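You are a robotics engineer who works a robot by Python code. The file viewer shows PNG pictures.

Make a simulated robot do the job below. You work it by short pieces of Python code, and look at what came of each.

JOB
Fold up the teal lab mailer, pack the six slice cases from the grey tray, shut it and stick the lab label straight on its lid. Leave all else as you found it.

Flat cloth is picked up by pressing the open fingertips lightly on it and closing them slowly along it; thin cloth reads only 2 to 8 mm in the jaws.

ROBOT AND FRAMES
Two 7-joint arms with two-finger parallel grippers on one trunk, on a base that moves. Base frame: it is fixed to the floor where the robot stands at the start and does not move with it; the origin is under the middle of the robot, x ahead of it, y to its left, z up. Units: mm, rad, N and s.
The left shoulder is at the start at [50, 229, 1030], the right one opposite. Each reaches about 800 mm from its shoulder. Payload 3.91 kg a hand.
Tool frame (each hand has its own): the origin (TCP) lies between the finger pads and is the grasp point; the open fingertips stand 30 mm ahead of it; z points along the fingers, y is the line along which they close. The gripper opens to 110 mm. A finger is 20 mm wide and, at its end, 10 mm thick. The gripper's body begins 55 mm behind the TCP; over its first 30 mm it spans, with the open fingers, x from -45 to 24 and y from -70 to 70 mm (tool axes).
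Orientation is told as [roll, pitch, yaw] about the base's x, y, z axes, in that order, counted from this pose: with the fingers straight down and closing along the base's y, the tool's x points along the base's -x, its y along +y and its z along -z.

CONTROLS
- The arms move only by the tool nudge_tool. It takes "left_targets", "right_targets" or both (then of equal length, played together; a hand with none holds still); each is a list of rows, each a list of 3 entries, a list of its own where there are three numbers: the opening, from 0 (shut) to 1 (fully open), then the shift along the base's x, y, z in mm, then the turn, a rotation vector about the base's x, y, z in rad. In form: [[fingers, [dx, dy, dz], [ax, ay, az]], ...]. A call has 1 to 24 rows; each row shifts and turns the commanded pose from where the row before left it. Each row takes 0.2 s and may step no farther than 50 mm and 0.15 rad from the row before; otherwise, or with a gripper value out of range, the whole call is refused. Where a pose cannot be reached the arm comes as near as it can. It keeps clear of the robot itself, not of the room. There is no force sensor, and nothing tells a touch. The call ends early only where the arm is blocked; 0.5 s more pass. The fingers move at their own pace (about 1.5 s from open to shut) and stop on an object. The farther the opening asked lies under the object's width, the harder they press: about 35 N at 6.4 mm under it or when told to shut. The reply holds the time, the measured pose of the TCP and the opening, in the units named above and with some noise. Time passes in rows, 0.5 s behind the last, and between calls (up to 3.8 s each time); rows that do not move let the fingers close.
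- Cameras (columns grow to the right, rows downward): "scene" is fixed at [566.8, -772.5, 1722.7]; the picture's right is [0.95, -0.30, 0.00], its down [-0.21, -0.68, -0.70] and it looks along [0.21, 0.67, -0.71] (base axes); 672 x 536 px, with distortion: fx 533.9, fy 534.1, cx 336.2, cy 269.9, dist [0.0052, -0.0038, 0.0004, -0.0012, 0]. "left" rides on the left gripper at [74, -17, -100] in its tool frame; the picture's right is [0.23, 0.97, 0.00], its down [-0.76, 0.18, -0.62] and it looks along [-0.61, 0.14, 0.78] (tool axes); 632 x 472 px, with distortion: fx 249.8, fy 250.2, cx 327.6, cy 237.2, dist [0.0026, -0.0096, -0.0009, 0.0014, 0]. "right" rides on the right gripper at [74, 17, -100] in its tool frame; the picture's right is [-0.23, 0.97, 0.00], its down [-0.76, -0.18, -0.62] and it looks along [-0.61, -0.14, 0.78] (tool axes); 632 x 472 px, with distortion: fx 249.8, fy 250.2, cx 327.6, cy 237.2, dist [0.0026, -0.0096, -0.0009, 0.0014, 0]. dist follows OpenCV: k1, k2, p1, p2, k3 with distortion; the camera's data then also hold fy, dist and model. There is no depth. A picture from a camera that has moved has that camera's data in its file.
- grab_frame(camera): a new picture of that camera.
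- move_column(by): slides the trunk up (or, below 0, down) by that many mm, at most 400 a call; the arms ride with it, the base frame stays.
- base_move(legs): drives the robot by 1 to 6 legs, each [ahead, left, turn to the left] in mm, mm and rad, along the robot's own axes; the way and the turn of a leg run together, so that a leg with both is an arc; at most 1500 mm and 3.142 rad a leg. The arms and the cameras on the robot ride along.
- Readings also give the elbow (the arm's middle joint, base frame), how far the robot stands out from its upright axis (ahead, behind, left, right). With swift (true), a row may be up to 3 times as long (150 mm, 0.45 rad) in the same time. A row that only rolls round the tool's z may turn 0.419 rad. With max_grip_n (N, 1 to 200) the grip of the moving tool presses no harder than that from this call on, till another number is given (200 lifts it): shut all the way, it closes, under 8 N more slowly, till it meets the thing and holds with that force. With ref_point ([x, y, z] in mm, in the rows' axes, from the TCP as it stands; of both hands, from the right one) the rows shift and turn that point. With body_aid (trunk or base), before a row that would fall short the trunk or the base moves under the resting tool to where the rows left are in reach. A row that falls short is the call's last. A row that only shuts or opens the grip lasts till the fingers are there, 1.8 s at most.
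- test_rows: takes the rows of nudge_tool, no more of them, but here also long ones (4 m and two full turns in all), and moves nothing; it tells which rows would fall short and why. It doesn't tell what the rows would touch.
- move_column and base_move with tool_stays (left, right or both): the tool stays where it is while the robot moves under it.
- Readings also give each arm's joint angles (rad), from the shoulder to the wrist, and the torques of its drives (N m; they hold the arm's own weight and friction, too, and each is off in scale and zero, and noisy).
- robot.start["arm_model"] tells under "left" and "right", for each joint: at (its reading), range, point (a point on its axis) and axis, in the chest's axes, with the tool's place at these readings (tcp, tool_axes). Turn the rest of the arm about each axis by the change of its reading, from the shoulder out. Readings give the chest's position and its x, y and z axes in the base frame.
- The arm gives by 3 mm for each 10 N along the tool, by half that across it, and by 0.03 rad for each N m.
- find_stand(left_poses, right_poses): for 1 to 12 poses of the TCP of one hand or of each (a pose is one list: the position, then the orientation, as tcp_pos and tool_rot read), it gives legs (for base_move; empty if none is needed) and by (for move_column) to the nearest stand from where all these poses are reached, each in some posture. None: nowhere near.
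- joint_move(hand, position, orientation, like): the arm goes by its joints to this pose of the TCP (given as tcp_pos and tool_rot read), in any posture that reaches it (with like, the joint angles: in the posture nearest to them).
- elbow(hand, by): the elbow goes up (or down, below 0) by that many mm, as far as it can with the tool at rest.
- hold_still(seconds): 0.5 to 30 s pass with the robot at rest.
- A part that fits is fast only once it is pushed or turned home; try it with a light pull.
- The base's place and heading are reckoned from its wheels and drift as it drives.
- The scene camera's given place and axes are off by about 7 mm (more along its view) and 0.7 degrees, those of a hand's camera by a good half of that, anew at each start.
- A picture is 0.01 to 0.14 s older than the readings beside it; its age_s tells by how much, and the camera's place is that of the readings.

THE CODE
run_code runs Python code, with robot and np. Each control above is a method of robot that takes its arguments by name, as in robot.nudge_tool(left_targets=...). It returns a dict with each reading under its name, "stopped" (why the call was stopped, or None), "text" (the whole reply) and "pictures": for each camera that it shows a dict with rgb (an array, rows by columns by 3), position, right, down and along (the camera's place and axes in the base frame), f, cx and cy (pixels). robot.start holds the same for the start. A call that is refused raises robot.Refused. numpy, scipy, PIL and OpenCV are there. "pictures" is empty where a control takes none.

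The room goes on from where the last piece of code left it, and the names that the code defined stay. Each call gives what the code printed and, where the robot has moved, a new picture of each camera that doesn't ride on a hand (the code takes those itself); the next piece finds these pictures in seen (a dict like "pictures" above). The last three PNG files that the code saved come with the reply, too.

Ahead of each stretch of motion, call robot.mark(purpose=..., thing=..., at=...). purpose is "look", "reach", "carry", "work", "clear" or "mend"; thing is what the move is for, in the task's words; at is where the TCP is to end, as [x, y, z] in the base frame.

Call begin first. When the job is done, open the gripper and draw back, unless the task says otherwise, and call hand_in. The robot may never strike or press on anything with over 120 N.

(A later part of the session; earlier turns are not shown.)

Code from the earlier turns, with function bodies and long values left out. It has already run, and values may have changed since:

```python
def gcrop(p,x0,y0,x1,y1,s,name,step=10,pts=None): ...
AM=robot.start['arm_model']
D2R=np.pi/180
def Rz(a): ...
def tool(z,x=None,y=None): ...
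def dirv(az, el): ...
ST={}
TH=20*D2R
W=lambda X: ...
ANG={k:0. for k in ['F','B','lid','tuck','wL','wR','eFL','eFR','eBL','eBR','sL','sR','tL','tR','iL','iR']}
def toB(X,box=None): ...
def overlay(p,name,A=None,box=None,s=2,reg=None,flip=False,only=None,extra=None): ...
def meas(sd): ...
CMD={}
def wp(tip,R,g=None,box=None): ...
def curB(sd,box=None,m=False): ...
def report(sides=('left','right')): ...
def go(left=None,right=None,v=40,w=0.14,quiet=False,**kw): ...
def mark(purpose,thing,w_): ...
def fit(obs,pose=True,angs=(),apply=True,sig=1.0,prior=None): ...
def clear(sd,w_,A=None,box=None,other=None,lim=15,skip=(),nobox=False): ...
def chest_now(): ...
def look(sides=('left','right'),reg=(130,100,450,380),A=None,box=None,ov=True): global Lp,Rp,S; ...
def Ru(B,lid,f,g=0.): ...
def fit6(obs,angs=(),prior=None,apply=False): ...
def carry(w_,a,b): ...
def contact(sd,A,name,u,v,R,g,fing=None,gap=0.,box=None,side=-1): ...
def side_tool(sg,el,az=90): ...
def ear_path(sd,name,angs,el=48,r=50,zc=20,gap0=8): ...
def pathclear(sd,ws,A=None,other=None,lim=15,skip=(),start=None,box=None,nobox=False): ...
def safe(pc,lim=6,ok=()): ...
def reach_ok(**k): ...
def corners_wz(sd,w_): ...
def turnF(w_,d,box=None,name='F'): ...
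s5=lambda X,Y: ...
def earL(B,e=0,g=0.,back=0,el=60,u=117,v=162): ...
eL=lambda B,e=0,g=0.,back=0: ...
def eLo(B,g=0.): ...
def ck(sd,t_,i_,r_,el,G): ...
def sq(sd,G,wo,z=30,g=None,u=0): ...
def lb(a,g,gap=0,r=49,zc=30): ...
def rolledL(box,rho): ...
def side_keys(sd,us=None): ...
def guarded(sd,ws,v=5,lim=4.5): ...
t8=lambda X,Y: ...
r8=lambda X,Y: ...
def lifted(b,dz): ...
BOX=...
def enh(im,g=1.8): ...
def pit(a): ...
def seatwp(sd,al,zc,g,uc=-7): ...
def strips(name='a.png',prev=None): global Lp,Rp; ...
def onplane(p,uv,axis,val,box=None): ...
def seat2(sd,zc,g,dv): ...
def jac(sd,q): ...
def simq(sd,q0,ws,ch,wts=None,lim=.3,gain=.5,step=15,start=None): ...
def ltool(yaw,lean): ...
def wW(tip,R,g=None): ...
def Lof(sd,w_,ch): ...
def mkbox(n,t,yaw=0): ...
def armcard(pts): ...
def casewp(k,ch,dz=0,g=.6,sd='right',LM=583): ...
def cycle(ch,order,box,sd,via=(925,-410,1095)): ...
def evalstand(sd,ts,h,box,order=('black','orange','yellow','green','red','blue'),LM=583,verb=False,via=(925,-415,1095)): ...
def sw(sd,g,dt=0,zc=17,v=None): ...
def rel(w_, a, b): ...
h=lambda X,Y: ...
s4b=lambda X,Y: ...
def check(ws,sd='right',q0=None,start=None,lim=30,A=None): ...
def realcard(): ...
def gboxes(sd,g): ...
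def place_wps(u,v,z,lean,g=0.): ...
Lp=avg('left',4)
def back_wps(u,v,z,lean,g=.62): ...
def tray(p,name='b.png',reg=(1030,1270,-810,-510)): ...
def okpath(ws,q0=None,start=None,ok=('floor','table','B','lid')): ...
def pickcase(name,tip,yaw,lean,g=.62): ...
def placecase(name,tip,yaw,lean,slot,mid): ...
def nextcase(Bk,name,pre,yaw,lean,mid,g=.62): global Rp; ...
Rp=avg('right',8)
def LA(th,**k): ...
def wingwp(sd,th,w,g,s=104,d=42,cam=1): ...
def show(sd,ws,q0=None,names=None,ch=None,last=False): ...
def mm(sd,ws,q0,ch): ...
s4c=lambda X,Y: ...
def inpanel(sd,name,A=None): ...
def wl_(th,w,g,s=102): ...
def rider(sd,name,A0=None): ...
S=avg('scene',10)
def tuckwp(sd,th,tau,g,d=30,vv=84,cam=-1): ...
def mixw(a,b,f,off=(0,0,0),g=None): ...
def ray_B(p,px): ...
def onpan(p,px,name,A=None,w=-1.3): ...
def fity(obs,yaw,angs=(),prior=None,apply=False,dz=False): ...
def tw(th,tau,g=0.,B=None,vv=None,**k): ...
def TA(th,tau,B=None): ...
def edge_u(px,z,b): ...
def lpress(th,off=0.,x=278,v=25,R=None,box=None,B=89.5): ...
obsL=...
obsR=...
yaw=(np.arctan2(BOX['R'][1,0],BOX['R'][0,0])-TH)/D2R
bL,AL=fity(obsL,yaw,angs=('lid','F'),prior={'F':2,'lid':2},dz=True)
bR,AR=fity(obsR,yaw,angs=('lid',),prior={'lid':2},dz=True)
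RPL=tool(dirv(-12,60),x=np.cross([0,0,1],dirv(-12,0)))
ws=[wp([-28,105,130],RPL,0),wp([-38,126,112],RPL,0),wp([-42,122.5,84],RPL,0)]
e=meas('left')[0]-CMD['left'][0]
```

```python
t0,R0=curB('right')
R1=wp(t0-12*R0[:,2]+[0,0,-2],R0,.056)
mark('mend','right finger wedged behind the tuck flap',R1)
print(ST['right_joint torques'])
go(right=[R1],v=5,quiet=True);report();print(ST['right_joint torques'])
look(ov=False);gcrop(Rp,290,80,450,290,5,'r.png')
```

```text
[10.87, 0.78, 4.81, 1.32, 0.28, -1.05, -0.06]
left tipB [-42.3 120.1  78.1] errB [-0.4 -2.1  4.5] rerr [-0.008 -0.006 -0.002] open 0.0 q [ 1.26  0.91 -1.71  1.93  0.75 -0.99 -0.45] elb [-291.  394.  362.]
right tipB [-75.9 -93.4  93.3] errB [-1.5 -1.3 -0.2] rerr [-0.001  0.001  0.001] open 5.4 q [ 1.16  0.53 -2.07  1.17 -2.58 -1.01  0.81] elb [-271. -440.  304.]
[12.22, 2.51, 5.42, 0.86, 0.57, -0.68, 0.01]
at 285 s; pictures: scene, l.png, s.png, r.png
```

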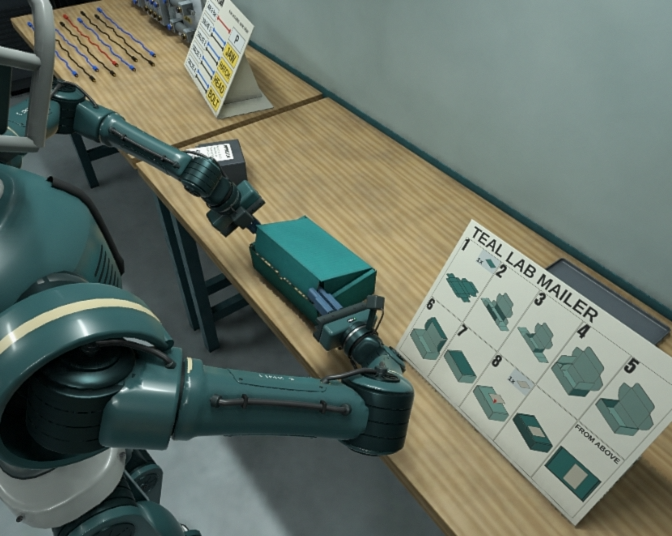

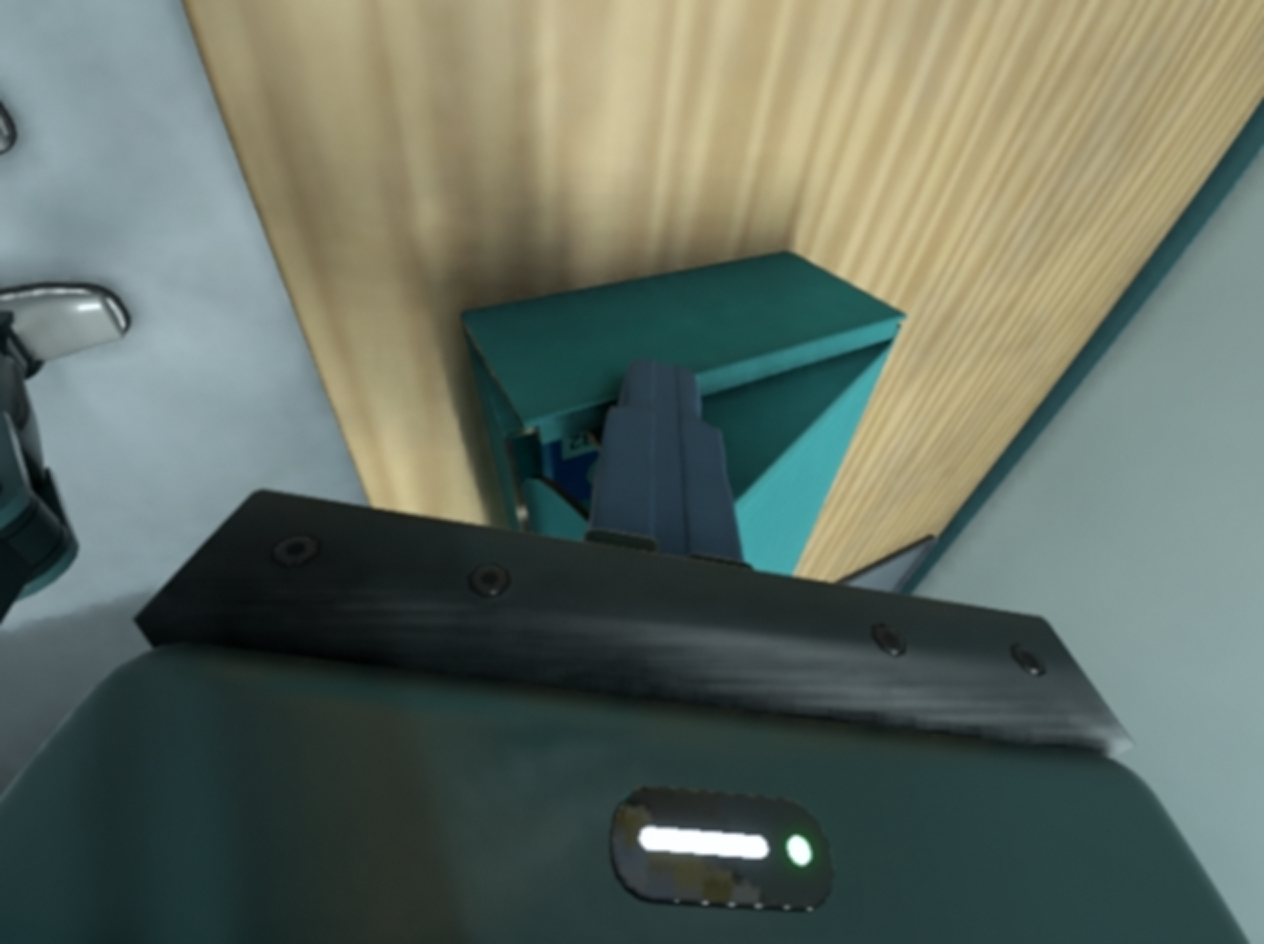

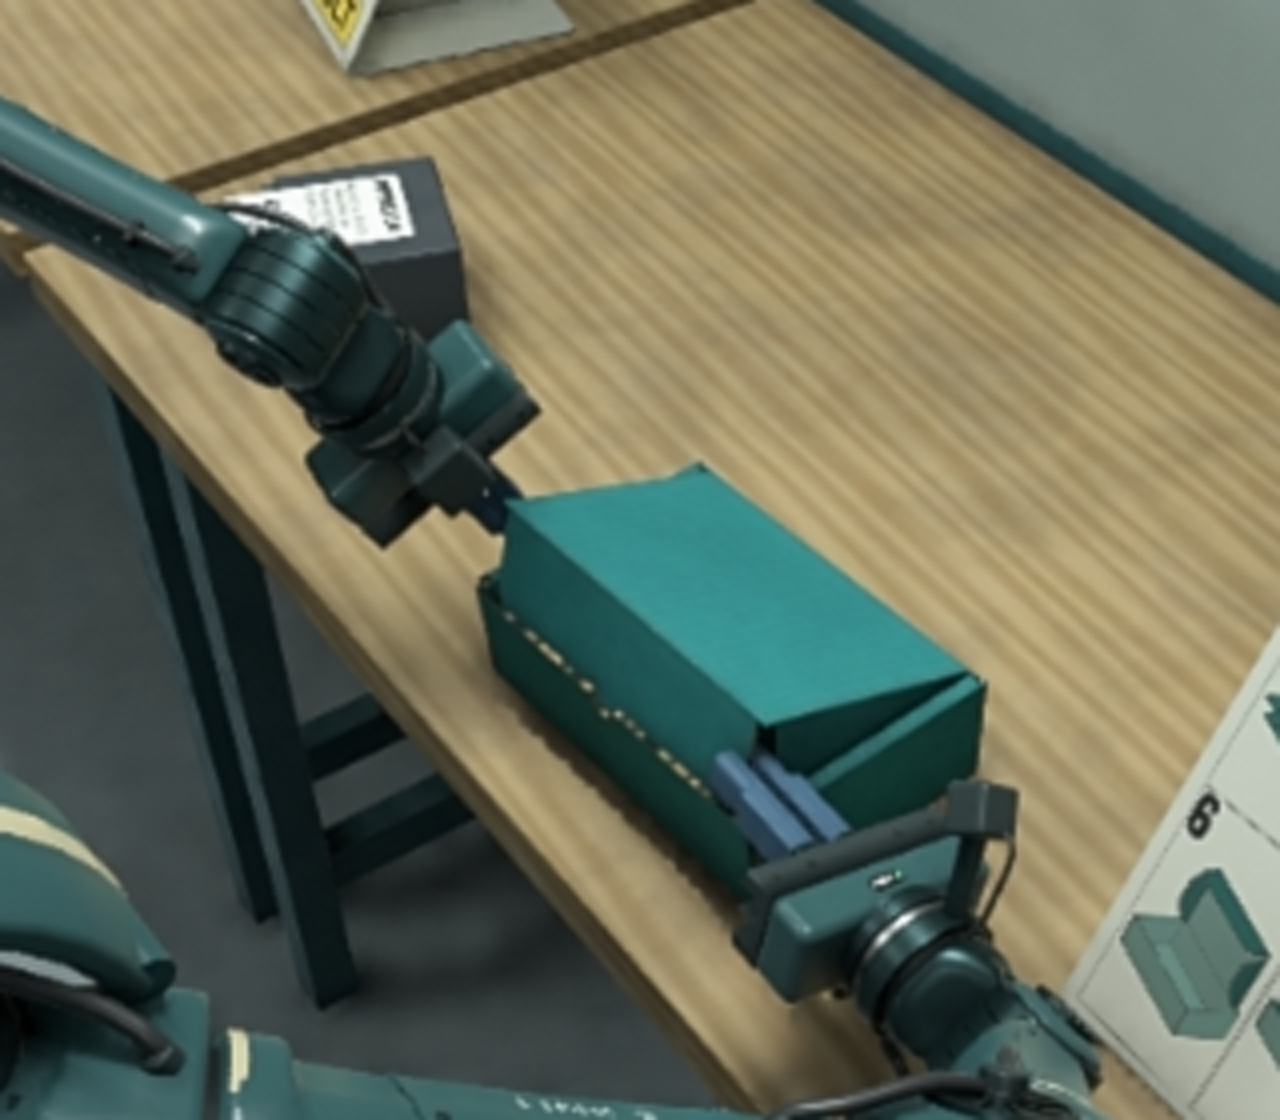

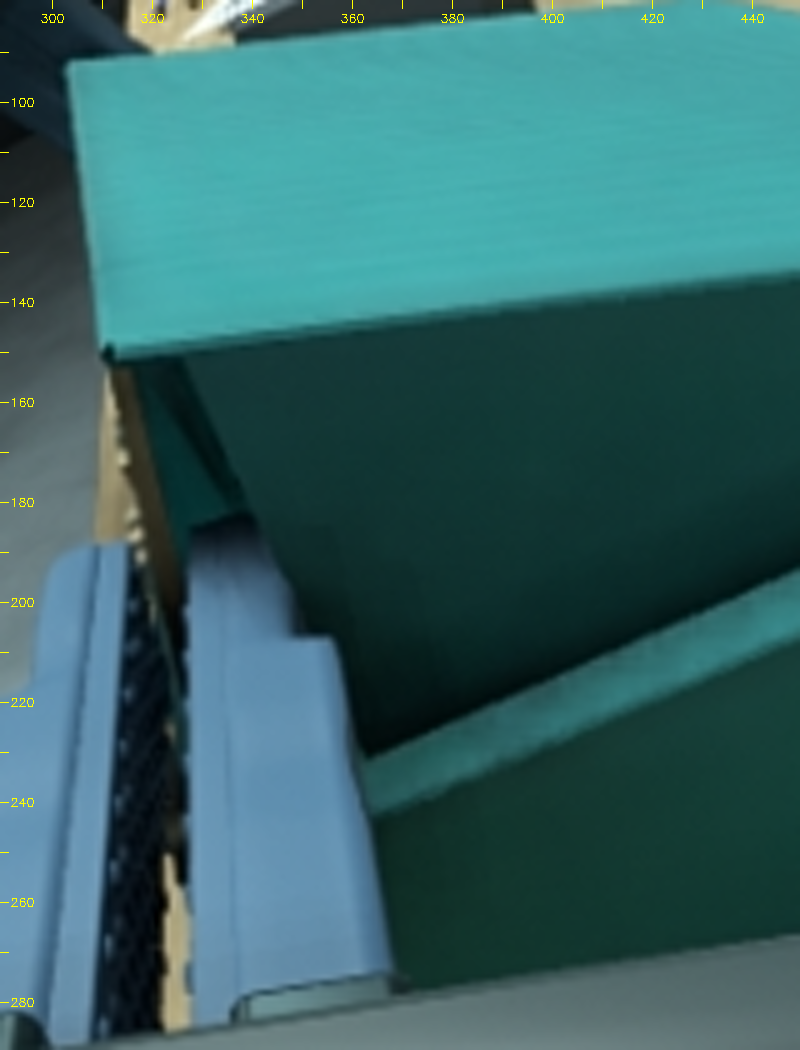

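```python
t0,R0=curB('right')
RPR=tool(dirv(75,52),y=[-1,0.27,0]);print(RPR.round(2),R0.round(2))
RPR=tool(dirv(75,52),x=[0,0,1]);print(RPR.round(2))
def rpress(th,off=0.,x=278,v=-40,R=None,B=90): return lpress(th,off,x,v,RPR if R is None else R,BOX,B)
Ro=wp(t0-30*R0[:,2],R0,.056)
Rm=mixw(Ro,rpress(20,20),.35);Rm=wp([-68,-135,135],Rm[1],0)
Rm2=mixw(Ro,rpress(20,20),.75);Rm2=wp([-55,-95,150],Rm2[1],0)
ws=[Ro,Rm,Rm2,rpress(20,14),rpress(20,2)]
print(pathclear('right',ws[1:],lim=20,start=Ro,other=tuple(CMD['left'])))
q=show('right',ws+[rpress(10),rpress(0)])
print(clear('right',rpress(0),TA(0,90,90),lim=30))
```

```text
[[-0.21 -0.97  0.16]
 [-0.76  0.26  0.59]
 [-0.62  0.   -0.79]] [[ 0.22  0.97  0.11]
 [-0.02 -0.11  0.99]
 [ 0.98 -0.22  0.  ]]
[[ 0.2   0.97  0.16]
 [ 0.76 -0.26  0.59]
 [ 0.62 -0.   -0.79]]
{'wR': (16, 'f+', '7/16'), 'eFR': (19, 'f+', '0/16'), 'sR': (16, 'f+', '0/16'), 'tR': (16, 'f+', '0/16'), 'iR': (20, 'f+', '0/16'), 'lid': (3, 'f-', '15/16'), 'tuck': (15, 'f-', '8/16')}
r 0 [ 1.18  0.58 -2.12  1.17 -2.57 -1.07  0.81] m 0.3 err 0 card 75 elb [ 508. -708. 1172.] wrist rel [ 462. -267. -331.]
r 1 [ 1.54  0.39 -2.45  1.01 -2.77 -1.29  1.04] m 0.09 err 0 card 45 elb [ 552. -656. 1258.] wrist rel [ 557. -258. -221.]
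r 2 [ 1.82  0.26 -2.57  1.26 -2.84 -0.92  1.16] m 0.0 err 10 card 53 elb [ 557. -619. 1342.] wrist rel [ 547. -180. -133.]
r 3 [ 1.98  0.06 -2.57  1.48 -2.7  -0.34  1.5 ] m 0.0 err 46 card 107 elb [ 548. -556. 1392.] wrist rel [491. -76. -99.]
r 4 [ 1.95  0.06 -2.57  1.49 -2.7  -0.32  1.48] m 0.0 err 41 card 185 elb [ 551. -558. 1383.] wrist rel [ 488.  -78. -112.]
r 5 [ 1.89  0.07 -2.57  1.48 -2.69 -0.27  1.43] m 0.0 err 33 card 177 elb [ 557. -561. 1365.] wrist rel [ 482.  -82. -138.]
r 6 [ 1.83  0.07 -2.57  1.45 -2.68 -0.25  1.39] m 0.0 err 29 card 167 elb [ 561. -561. 1346.] wrist rel [ 481.  -84. -161.]
{'F': (30, 'f-'), 'lid': (2, 'f-'), 'tuck': (20, 'f-')}
at 285 s; pictures: none, as the robot has not moved
```

```python
rg=np.array(AM['right']['range'])
def ev(ws,sd='right',q0=None,ch=None):
    o=simq(sd,q0 if q0 is not None else ST[sd+'_joint angles'],ws,ch or chest_now(),step=20)
    return round(min(np.minimum(x[1]-rg[:,0],rg[:,1]-x[1]).min() for x in o),2),round(max(x[3] for x in o)),round(min(armcard(x[2]) for x in o)),o[-1][1].round(2),W(o[-1][2][3]).round(0)
for az in (20,40,60,85):
  for el in (35,50):
    for roll in (0,45,90):
        R_=tool(dirv(az,el),x=[0,0,1]);R_=R_@Rz(roll*D2R)
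        e_=rpress(20,20,R=R_)
        ws=[Ro,wp([-72,-135,130],mixw(Ro,e_,.45)[1],0),wp([-60,-95,148],mixw(Ro,e_,.85)[1],0),rpress(20,14,R=R_),rpress(10,R=R_),rpress(0,R=R_),rpress(0,10,x=190,v=0,R=R_)]
        print(az,el,roll,R_[:,0].round(1),*ev(ws))
```

```text
20 35 0 [0.5 0.2 0.8] 0.0 65 75 [ 1.26  0.15 -1.83  1.4  -2.86  0.87  1.52] [ 551. -578. 1185.]
20 35 45 [ 0.6 -0.5  0.6] 0.0 74 75 [ 1.18  0.17 -1.7   1.41 -2.86  0.9   2.18] [ 542. -585. 1163.]
20 35 90 [ 0.3 -0.9  0. ] 0.0 87 75 [ 1.02  0.18 -1.49  1.4  -2.86  0.92  2.77] [ 522. -586. 1123.]
20 50 0 [0.7 0.3 0.6] 0.14 0 75 [ 1.52  0.02 -2.06  1.27 -2.26  0.75  1.35] [ 566. -539. 1258.]
20 50 45 [ 0.8 -0.5  0.5] 0.23 0 75 [ 1.37  0.09 -1.83  1.27 -2.37  0.87  1.98] [ 561. -557. 1218.]
20 50 90 [ 0.3 -0.9  0. ] 0.12 0 75 [ 1.12  0.1  -1.45  1.27 -2.57  1.03  2.52] [ 538. -562. 1151.]
40 35 0 [0.4 0.4 0.8] 0.0 9 75 [ 1.09  0.29 -1.54  1.37 -2.63  0.54  0.79] [ 529. -619. 1146.]
40 35 45 [ 0.8 -0.3  0.6] 0.0 5 75 [ 1.04  0.29 -1.47  1.4  -2.64  0.59  1.5 ] [ 522. -622. 1133.]
40 35 90 [ 0.6 -0.8  0. ] 0.01 0 75 [ 0.97  0.27 -1.36  1.37 -2.62  0.6   2.16] [ 513. -616. 1116.]
40 50 0 [0.6 0.5 0.6] 0.0 0 75 [ 1.66  0.01 -2.32  1.24 -1.9   0.32  0.95] [ 566. -538. 1298.]
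40 50 45 [ 0.9 -0.2  0.5] 0.05 0 75 [ 1.62  0.06 -2.23  1.27 -1.96  0.38  1.71] [ 567. -551. 1288.]
40 50 90 [ 0.6 -0.8  0. ] 0.14 0 75 [ 1.49  0.13 -2.01  1.24 -2.01  0.51  2.32] [ 566. -571. 1250.]
60 35 0 [0.3 0.5 0.8] 0.09 0 66 [ 1.56  0.14 -2.32  1.18 -2.28 -0.14  0.94] [ 567. -578. 1266.]
60 35 45 [ 0.8 -0.   0.6] 0.08 0 73 [ 1.56  0.17 -2.29  1.23 -2.25 -0.11  1.67] [ 566. -586. 1267.]
60 35 90 [ 0.9 -0.5  0. ] 0.1 0 75 [ 1.56  0.14 -2.33  1.18 -2.24 -0.15  2.48] [ 567. -577. 1267.]
60 50 0 [0.4 0.7 0.6] 0.0 85 74 [ 1.78 -0.14 -2.57  1.11 -2.55 -0.29  1.66] [ 557. -495. 1330.]
60 50 45 [0.9 0.1 0.5] 0.0 88 75 [ 1.8  -0.14 -2.57  1.16 -2.47 -0.27  2.38] [ 555. -496. 1338.]
60 50 90 [ 0.9 -0.5  0. ] 0.0 125 75 [ 1.81 -0.18 -2.57  1.14 -2.33 -0.31  3.  ] [ 552. -485. 1341.]
85 35 0 [0.  0.6 0.8] 0.03 0 32 [ 1.48 -0.04 -2.53  0.66 -2.66 -0.84  1.26] [ 562. -527. 1239.]
85 35 45 [0.7 0.3 0.6] 0.01 0 43 [ 1.52 -0.   -2.52  0.78 -2.64 -0.78  2.01] [ 565. -536. 1253.]
85 35 90 [ 1.  -0.1  0. ] 0.0 0 55 [ 1.48 -0.04 -2.55  0.66 -2.63 -0.84  2.82] [ 562. -525. 1240.]
85 50 0 [0.1 0.8 0.6] 0.0 37 46 [ 1.58 -0.13 -2.57  0.68 -2.86 -0.8   1.56] [ 561. -499. 1270.]
85 50 45 [0.8 0.5 0.5] 0.0 39 61 [ 1.62 -0.11 -2.57  0.79 -2.86 -0.74  2.33] [ 562. -505. 1284.]
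85 50 90 [ 1.  -0.1  0. ] 0.0 57 75 [ 1.6  -0.14 -2.57  0.7  -2.83 -0.79  3.  ] [ 560. -496. 1275.]
at 285 s; pictures: none, as the robot has not moved
```

```python
Ro=wp(t0-42*R0[:,2]+[0,0,2],R0,.056)
print(ev([Ro]))
mark('mend','right finger wedged behind the tuck flap',Ro)
go(right=[wp(t0-16*R0[:,2],R0,.056),Ro],v=10,quiet=True);report()
look(ov=False)
```

```text
(np.float64(0.3), 0, 75, array([ 1.2 ,  0.6 , -2.15,  1.18, -2.55, -1.09,  0.8 ]), array([ 507., -713., 1178.]))
left tipB [-42.3 120.1  78.1] errB [-0.4 -2.1  4.5] rerr [-0.008 -0.006 -0.002] open 0.0 q [ 1.26  0.91 -1.71  1.93  0.75 -0.99 -0.45] elb [-291.  394.  362.]
right tipB [ -79.6 -135.7   95.5] errB [-0.5 -1.9 -0. ] rerr [-0.001  0.001  0.001] open 5.5 q [ 1.17  0.61 -2.1   1.18 -2.6  -1.08  0.83] elb [-280. -461.  313.]
at 286 s; pictures: scene, l.png, r.png, s.png
```

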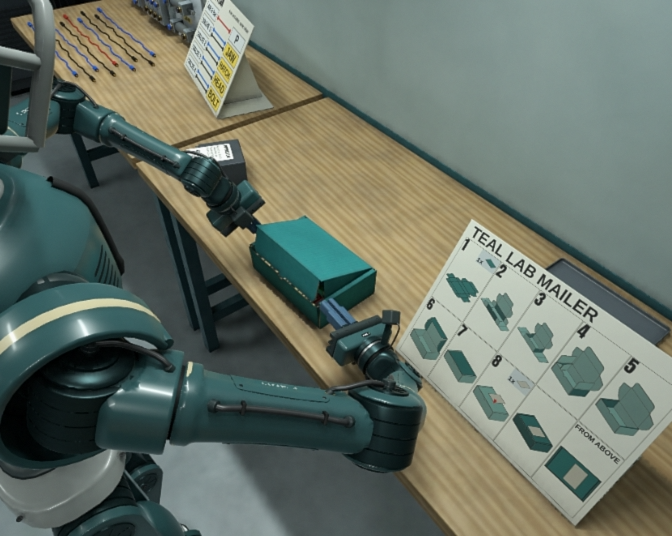

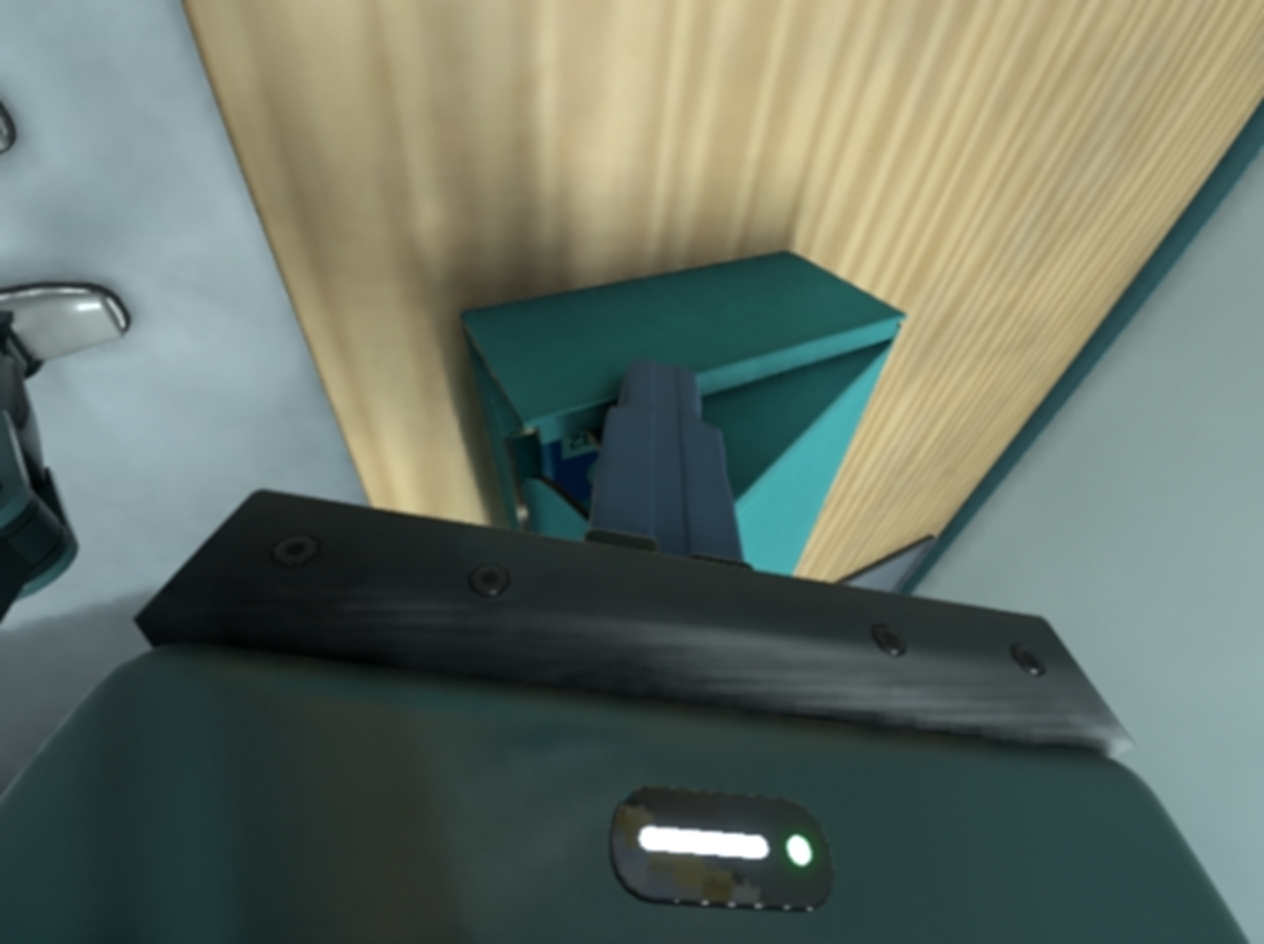

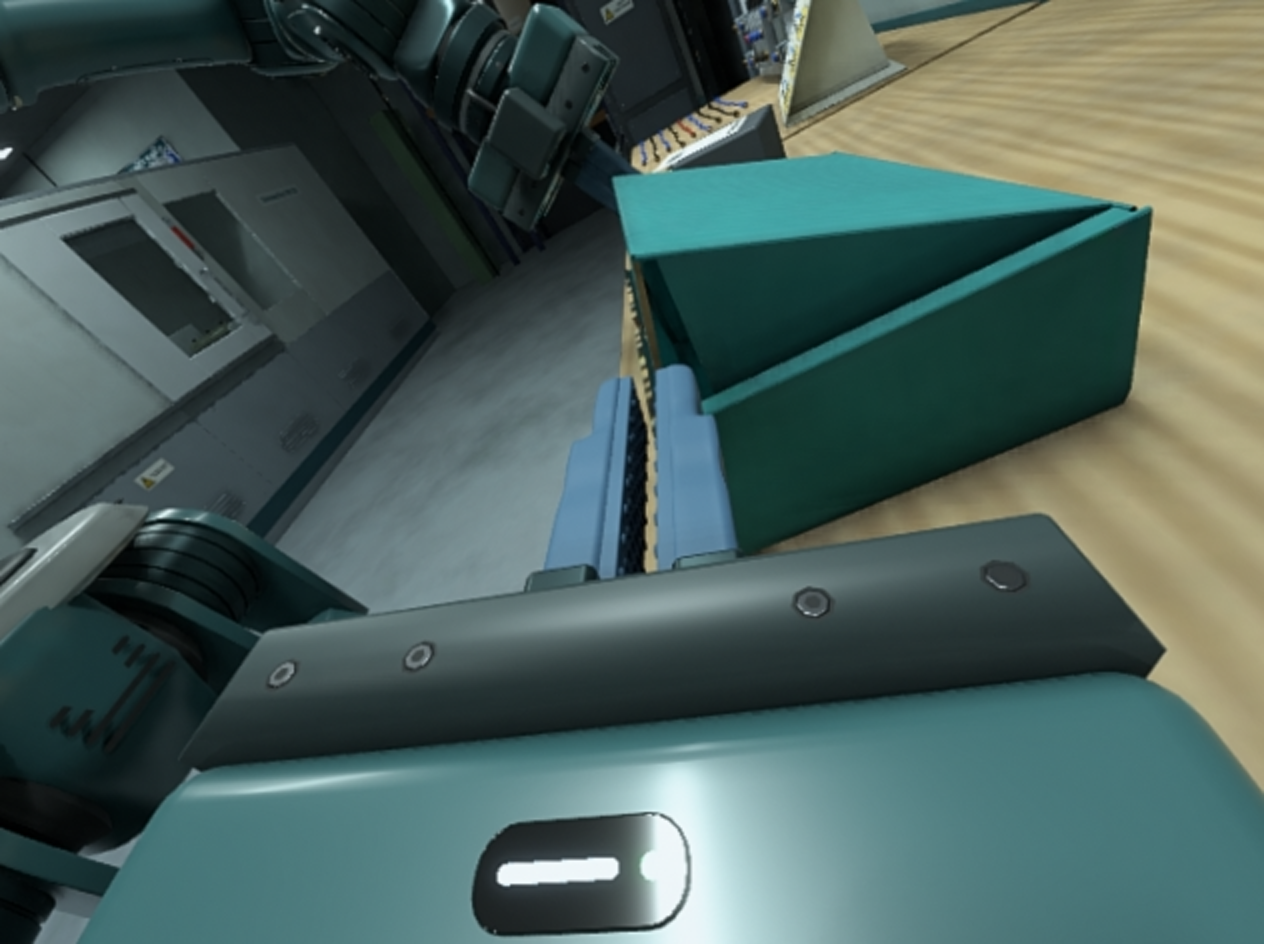

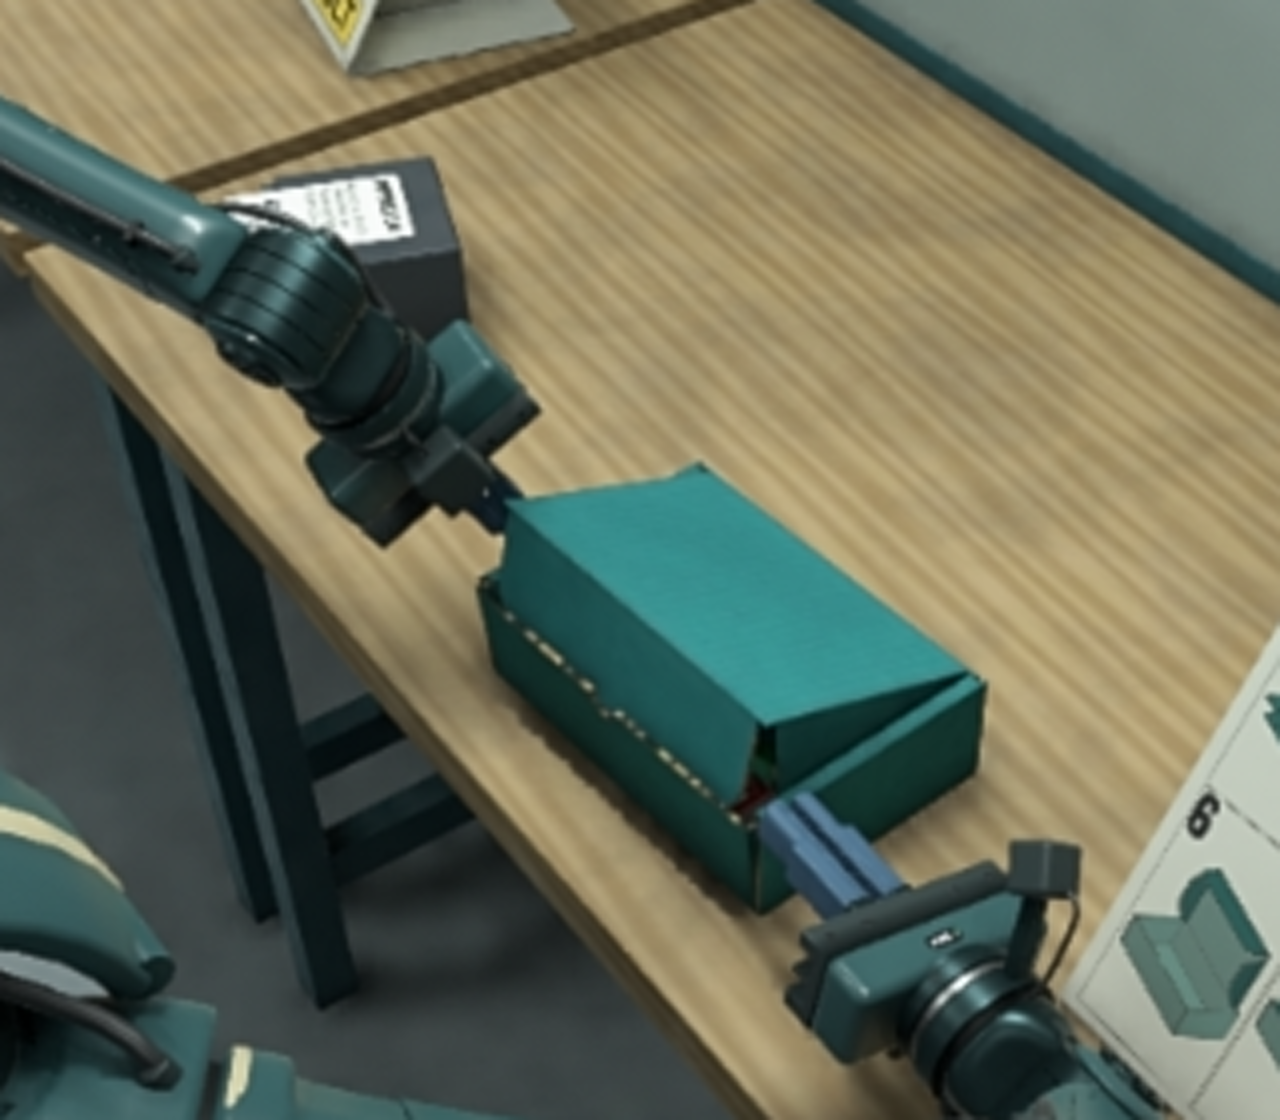

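```python
obsL=[(Lp,'floor',(-77,119.8,-1.3),h(463,312)),(Lp,'sL',(-77,190.5,-1.3),h(524,422)),(Lp,'sL',(77,190.5,-1.3),h(907,315)),(Lp,'floor',(77,119.8,-1.3),h(789,251))]
obsR=[(Rp,'lid',(298,-108,-1.3),h(634,255)),(Rp,'lid',(298,108,-1.3),h(614,178)),(Rp,'sL',(77,190.5,-1.3),h(836,152)),(Rp,'sR',(77,-190.5,-1.3),h(1152,207)),(Rp,'floor',(77,-119.8,-1.3),h(1130,400))]
b,A=fit(obsL+obsR,angs=('lid','B'),prior={'B':1},apply=True)
overlay(Lp,'l.png');overlay(Rp,'r.png')
report()
TH3=180-ANG['lid']-ANG['B'];print(TH3)
RP2=tool(dirv(-12,56),x=np.cross([0,0,1],dirv(-12,0)))
def lp(th,off=0.,x=276,v=45): return lpress(th,off,x,v,RP2,BOX,90)
t0,R0=curB('left')
ws=[wp(t0+[0,4,14],R0,0),wp([-42,132,125],R0,0),wp([-40,115,147],RP2,0),lp(TH3,16,v=70),lp(TH3,2)]
print(pathclear('left',ws[1:],lim=20,start=ws[0]));show('left',ws+[lp(10),lp(0)])
print(toB(lp(0)[0]+30*lp(0)[1][:,2]))
```

```text
res [[-1.4, -1.6], [2.2, 1.7], [1.0, 0.1], [-0.7, -2.0], [-0.1, -0.1], [-0.5, 0.3], [-0.7, 0.2], [0.5, -0.0], [0.0, 2.6]]
box W [ 743.6 -235.7  859.3] yaw 4.61 {'lid': np.float64(69.6), 'B': np.float64(90.2)}
left tipB [-39.6 120.3  78.1] errB [-0.4 -2.1  4.5] rerr [-0.008 -0.006 -0.002] open 0.0 q [ 1.26  0.91 -1.71  1.93  0.75 -0.99 -0.45] elb [-287.  395.  362.]
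right tipB [ -77.5 -135.4   95.5] errB [-0.5 -1.9 -0. ] rerr [-0.001  0.001  0.001] open 5.5 q [ 1.17  0.61 -2.1   1.18 -2.6  -1.08  0.83] elb [-278. -461.  313.]
20.26739171882059
{'lid': (4, 'f-', '10/11'), 'tuck': (16, 'F-', '10/11'), 'wL': (10, 'f+', '0/11')}
l 0 [ 1.28  0.92 -1.71  1.94  0.79 -1.01 -0.47] m 0.57 err 0 card 436 elb [ 421.  138. 1224.] wrist rel [ 398.  221. -147.]
l 1 [ 1.35  0.97 -1.68  2.01  0.87 -1.07 -0.51] m 0.51 err 0 card 452 elb [ 414.  147. 1241.] wrist rel [ 395.  226. -109.]
l 2 [ 1.37  0.95 -1.66  2.06  0.81 -1.1  -0.43] m 0.45 err 0 card 450 elb [ 419.  144. 1243.] wrist rel [385. 211. -96.]
l 3 [ 1.36  0.79 -1.66  1.98  0.78 -1.15 -0.37] m 0.49 err 0 card 405 elb [ 454.  112. 1234.] wrist rel [ 399.  167. -102.]
l 4 [ 1.33  0.72 -1.67  1.95  0.73 -1.17 -0.31] m 0.56 err 0 card 384 elb [ 468.   94. 1224.] wrist rel [ 395.  141. -115.]
l 5 [ 1.28  0.71 -1.69  1.95  0.67 -1.15 -0.28] m 0.57 err 0 card 380 elb [ 466.   92. 1212.] wrist rel [ 388.  141. -139.]
l 6 [ 1.24  0.7  -1.71  1.92  0.61 -1.12 -0.26] m 0.6 err 0 card 374 elb [ 465.   90. 1201.] wrist rel [ 386.  141. -161.]
[-40.81167197  45.          81.59192903]
at 286 s; pictures: l.png, r.png
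```

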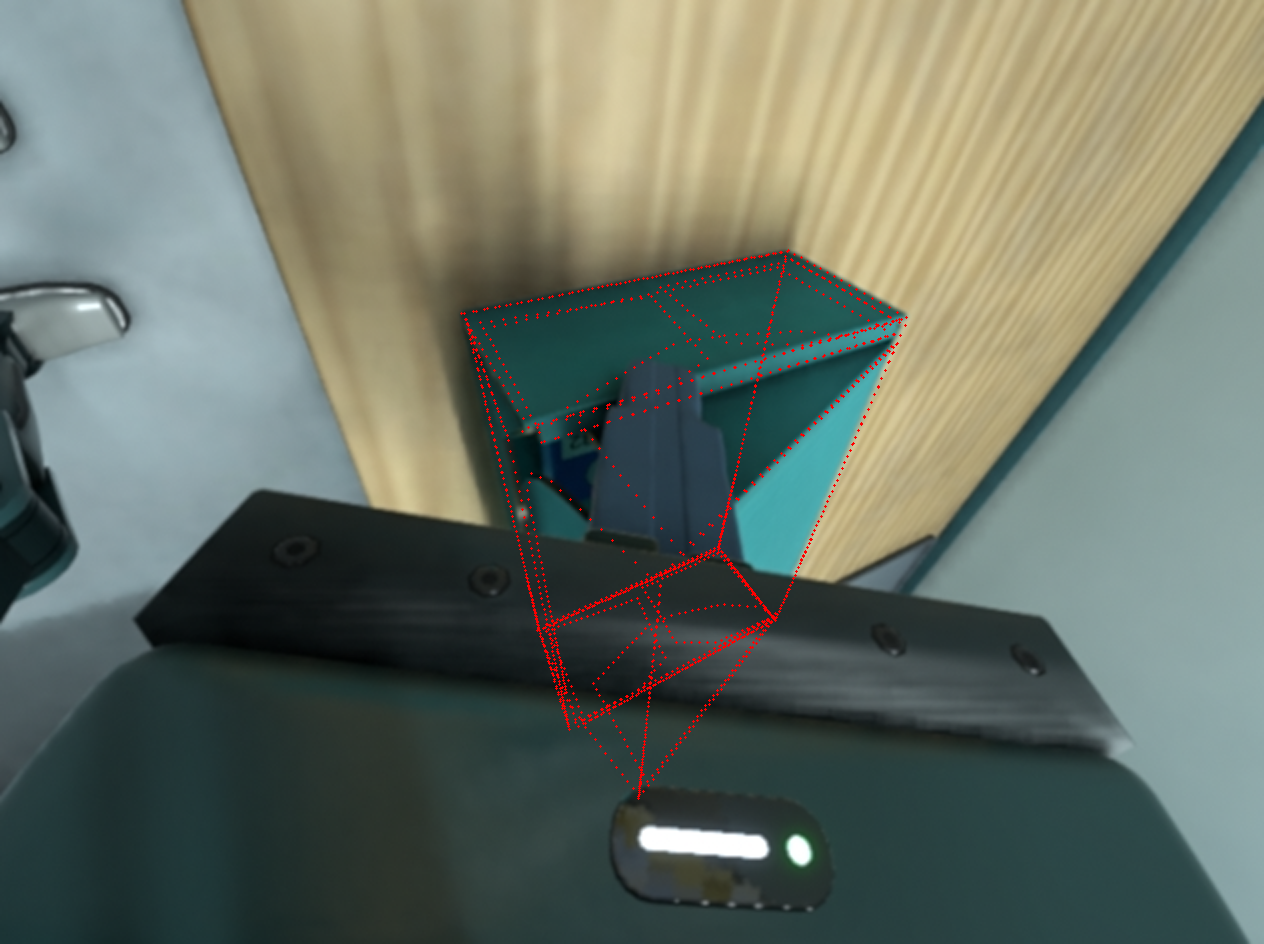

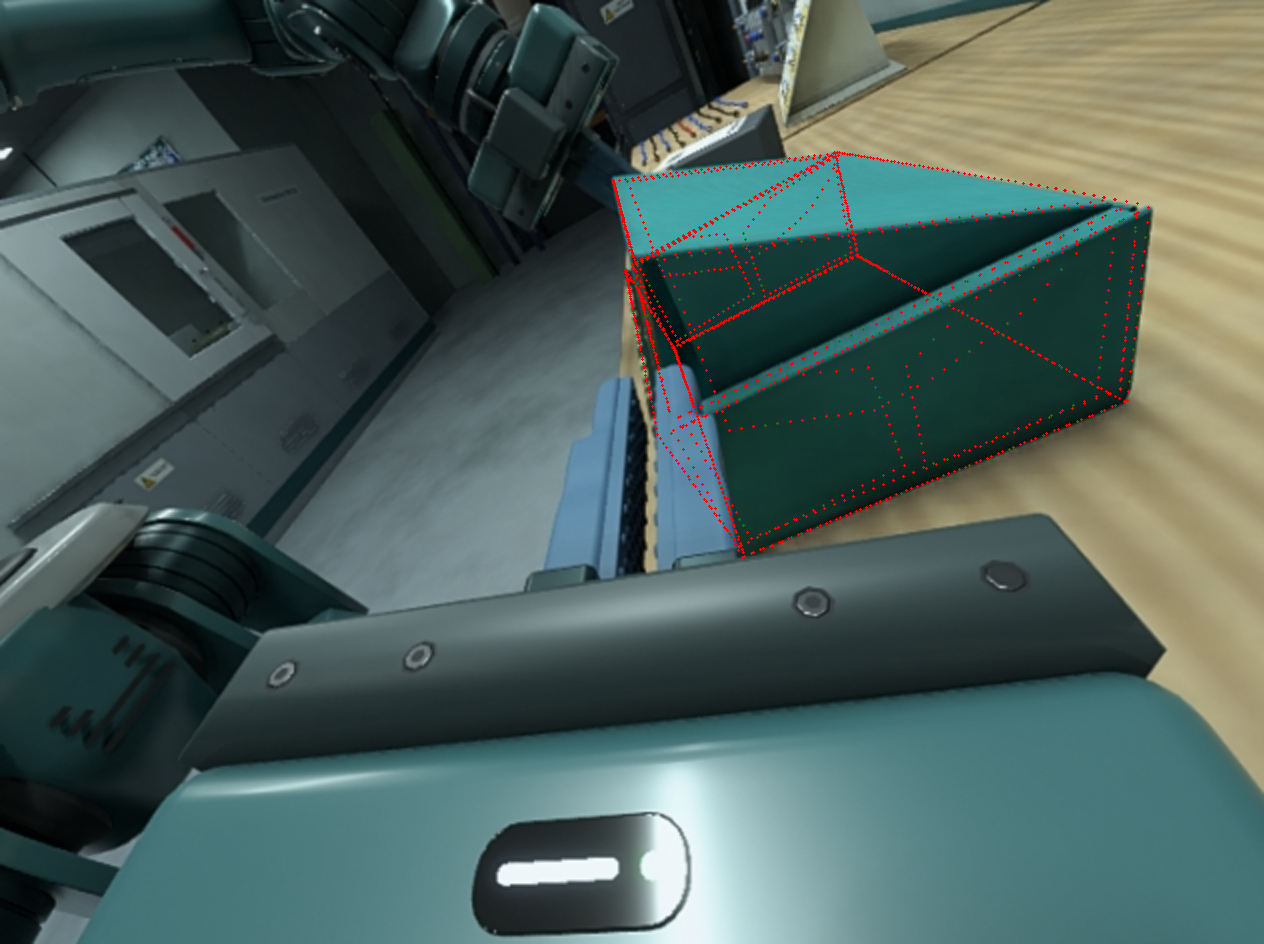

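```python
mark('work','lid of the mailer',lp(0))
go(left=ws,v=25,quiet=True)
report(('left',));print(ST['left_joint torques'])
go(left=[lp(15),lp(10),lp(6),lp(3)],v=7,quiet=True)
report(('left',));print(ST['left_joint torques'])
ANG.update(TA(3,92,90))
look(ov=False)
```

```text
left tipB [-32.3  44.4 127.8] errB [-0.5 -0.5  0.5] rerr [-0.001  0.003 -0.002] open 0.0 q [ 1.32  0.72 -1.66  1.96  0.73 -1.18 -0.32] elb [-247.  350.  361.]
[15.7, 0.65, 4.1, 0.93, -0.36, 0.15, -0.02]
left tipB [-41.2  45.4  88.7] errB [-0.6  0.5  0.5] rerr [-0.001  0.003 -0.004] open 0.0 q [ 1.24  0.71 -1.69  1.93  0.63 -1.13 -0.28] elb [-253.  346.  341.]
[15.43, 0.77, 3.84, 0.91, -0.38, 0.07, -0.01]
at 290 s; pictures: scene, l.png, r.png, s.png
```

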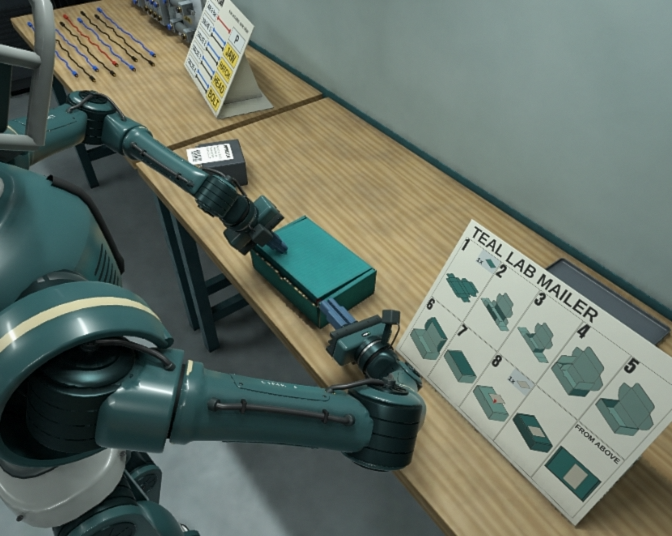

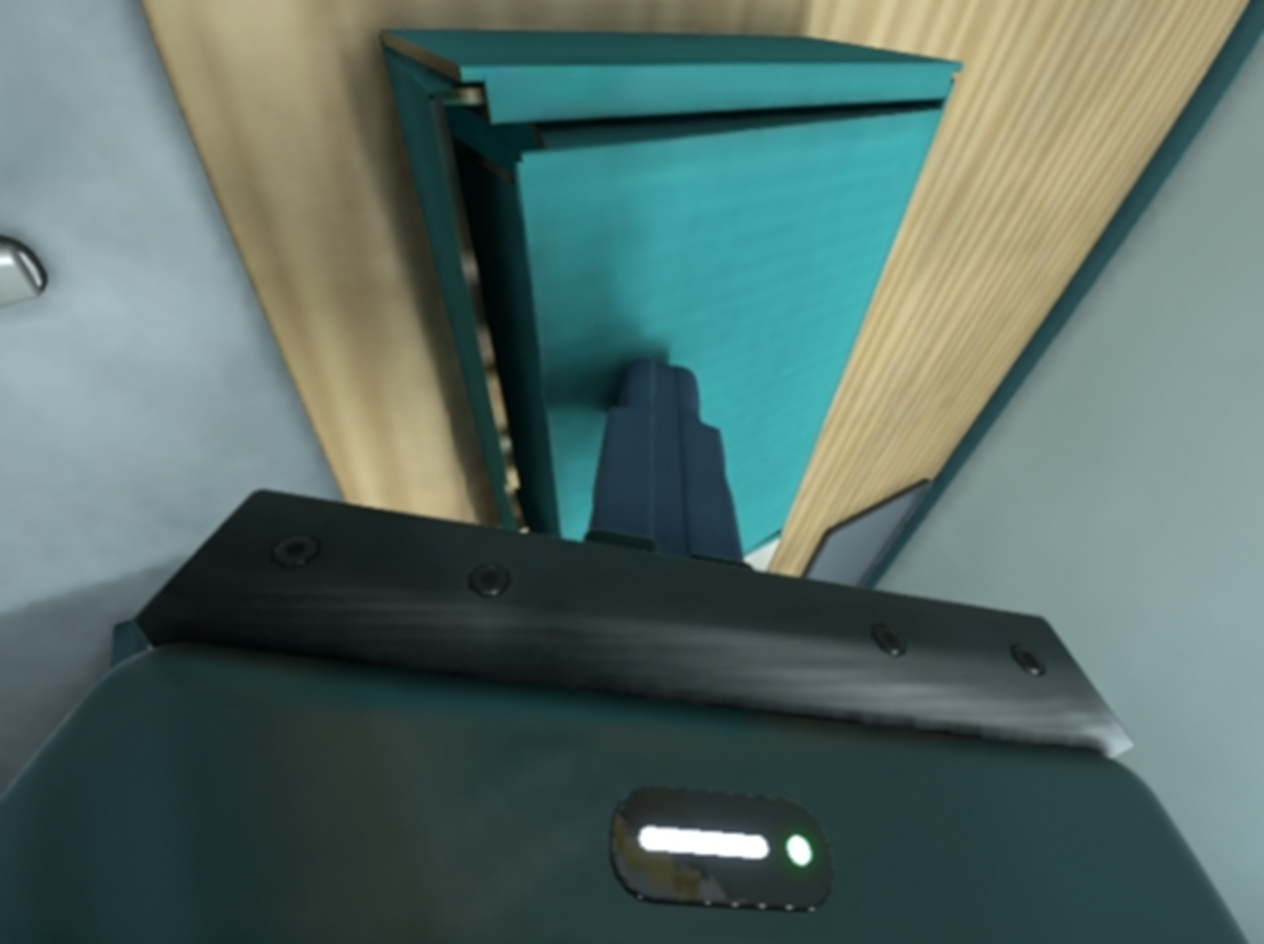

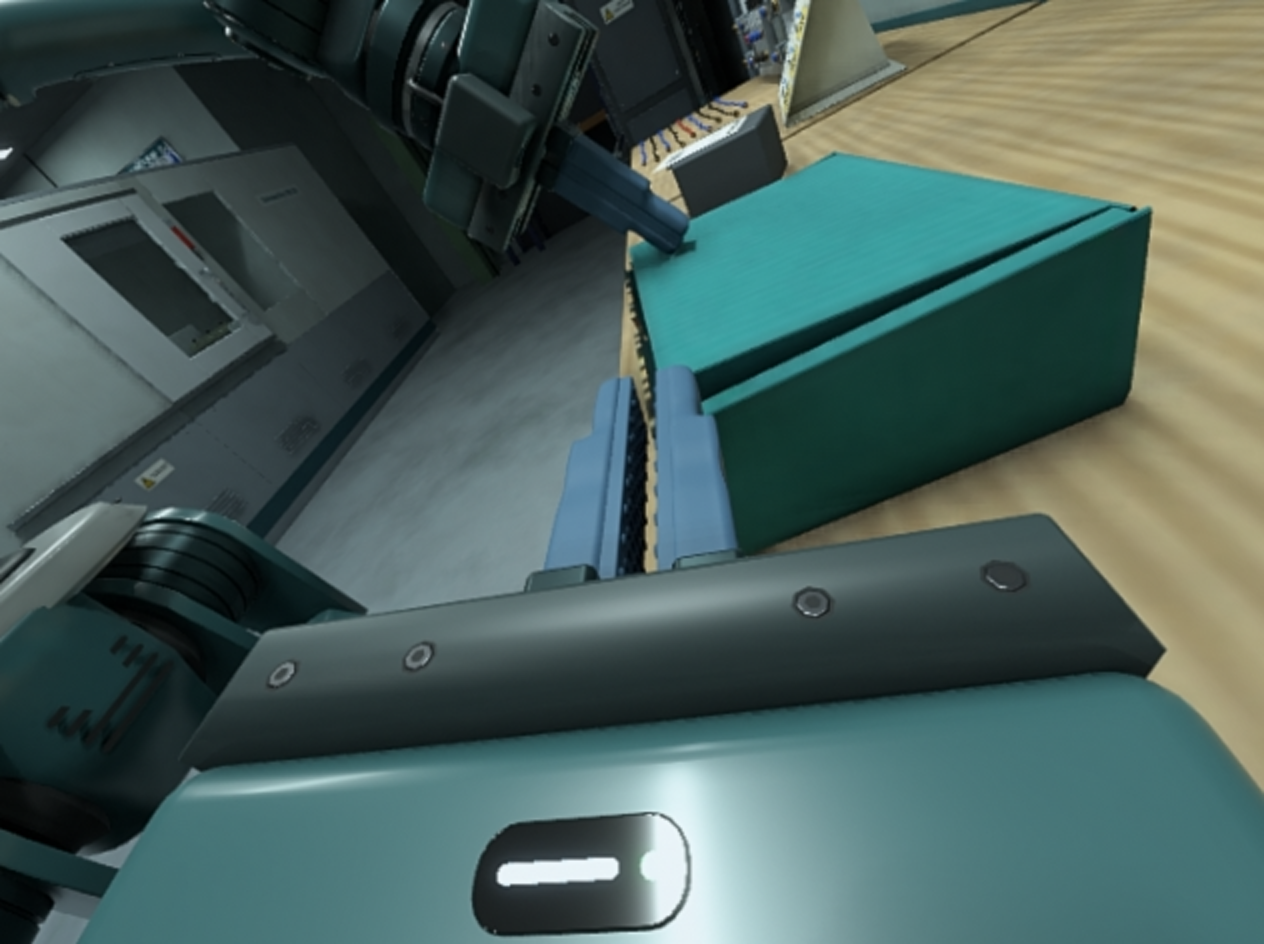

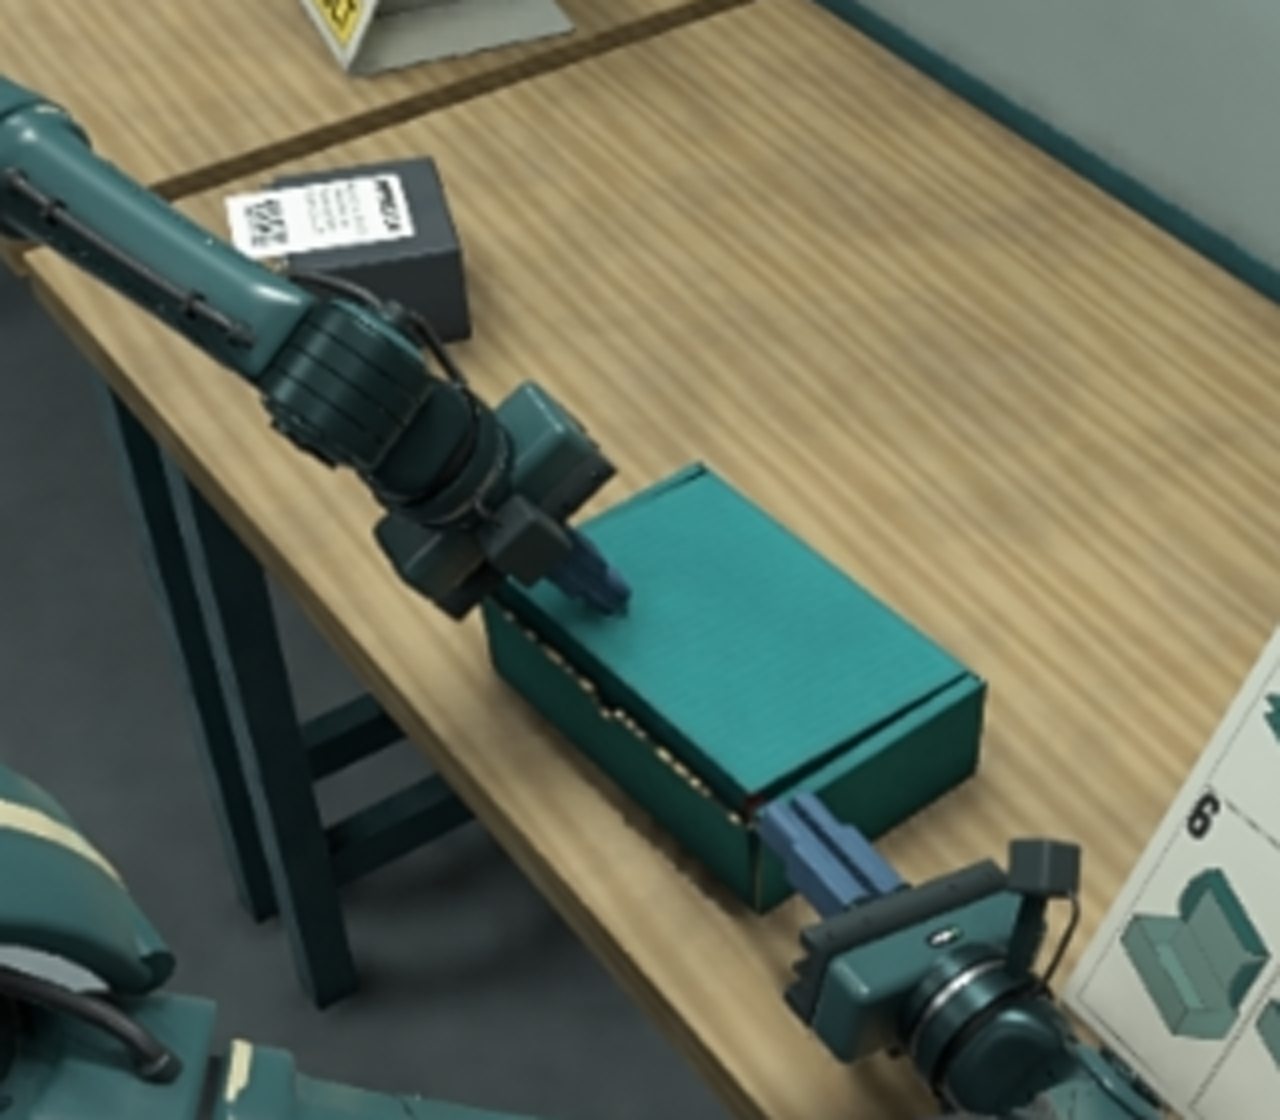

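```python
go(left=[lp(0),lp(-1.3)],v=4,quiet=True)
report(('left',));print(ST['left_joint torques'])
ANG.update(TA(0,90,90))
look(ov=False)
```

```text
left tipB [-44.4  44.3  80.2] errB [ 0.4 -0.6  1.4] rerr [-0.003 -0.004 -0.   ] open 0.0 q [ 1.23  0.7  -1.71  1.93  0.59 -1.12 -0.24] elb [-253.  346.  342.]
[13.0, 1.01, 3.15, 1.65, -0.02, -0.08, 0.0]
at 291 s; pictures: scene, l.png, r.png, s.png
```

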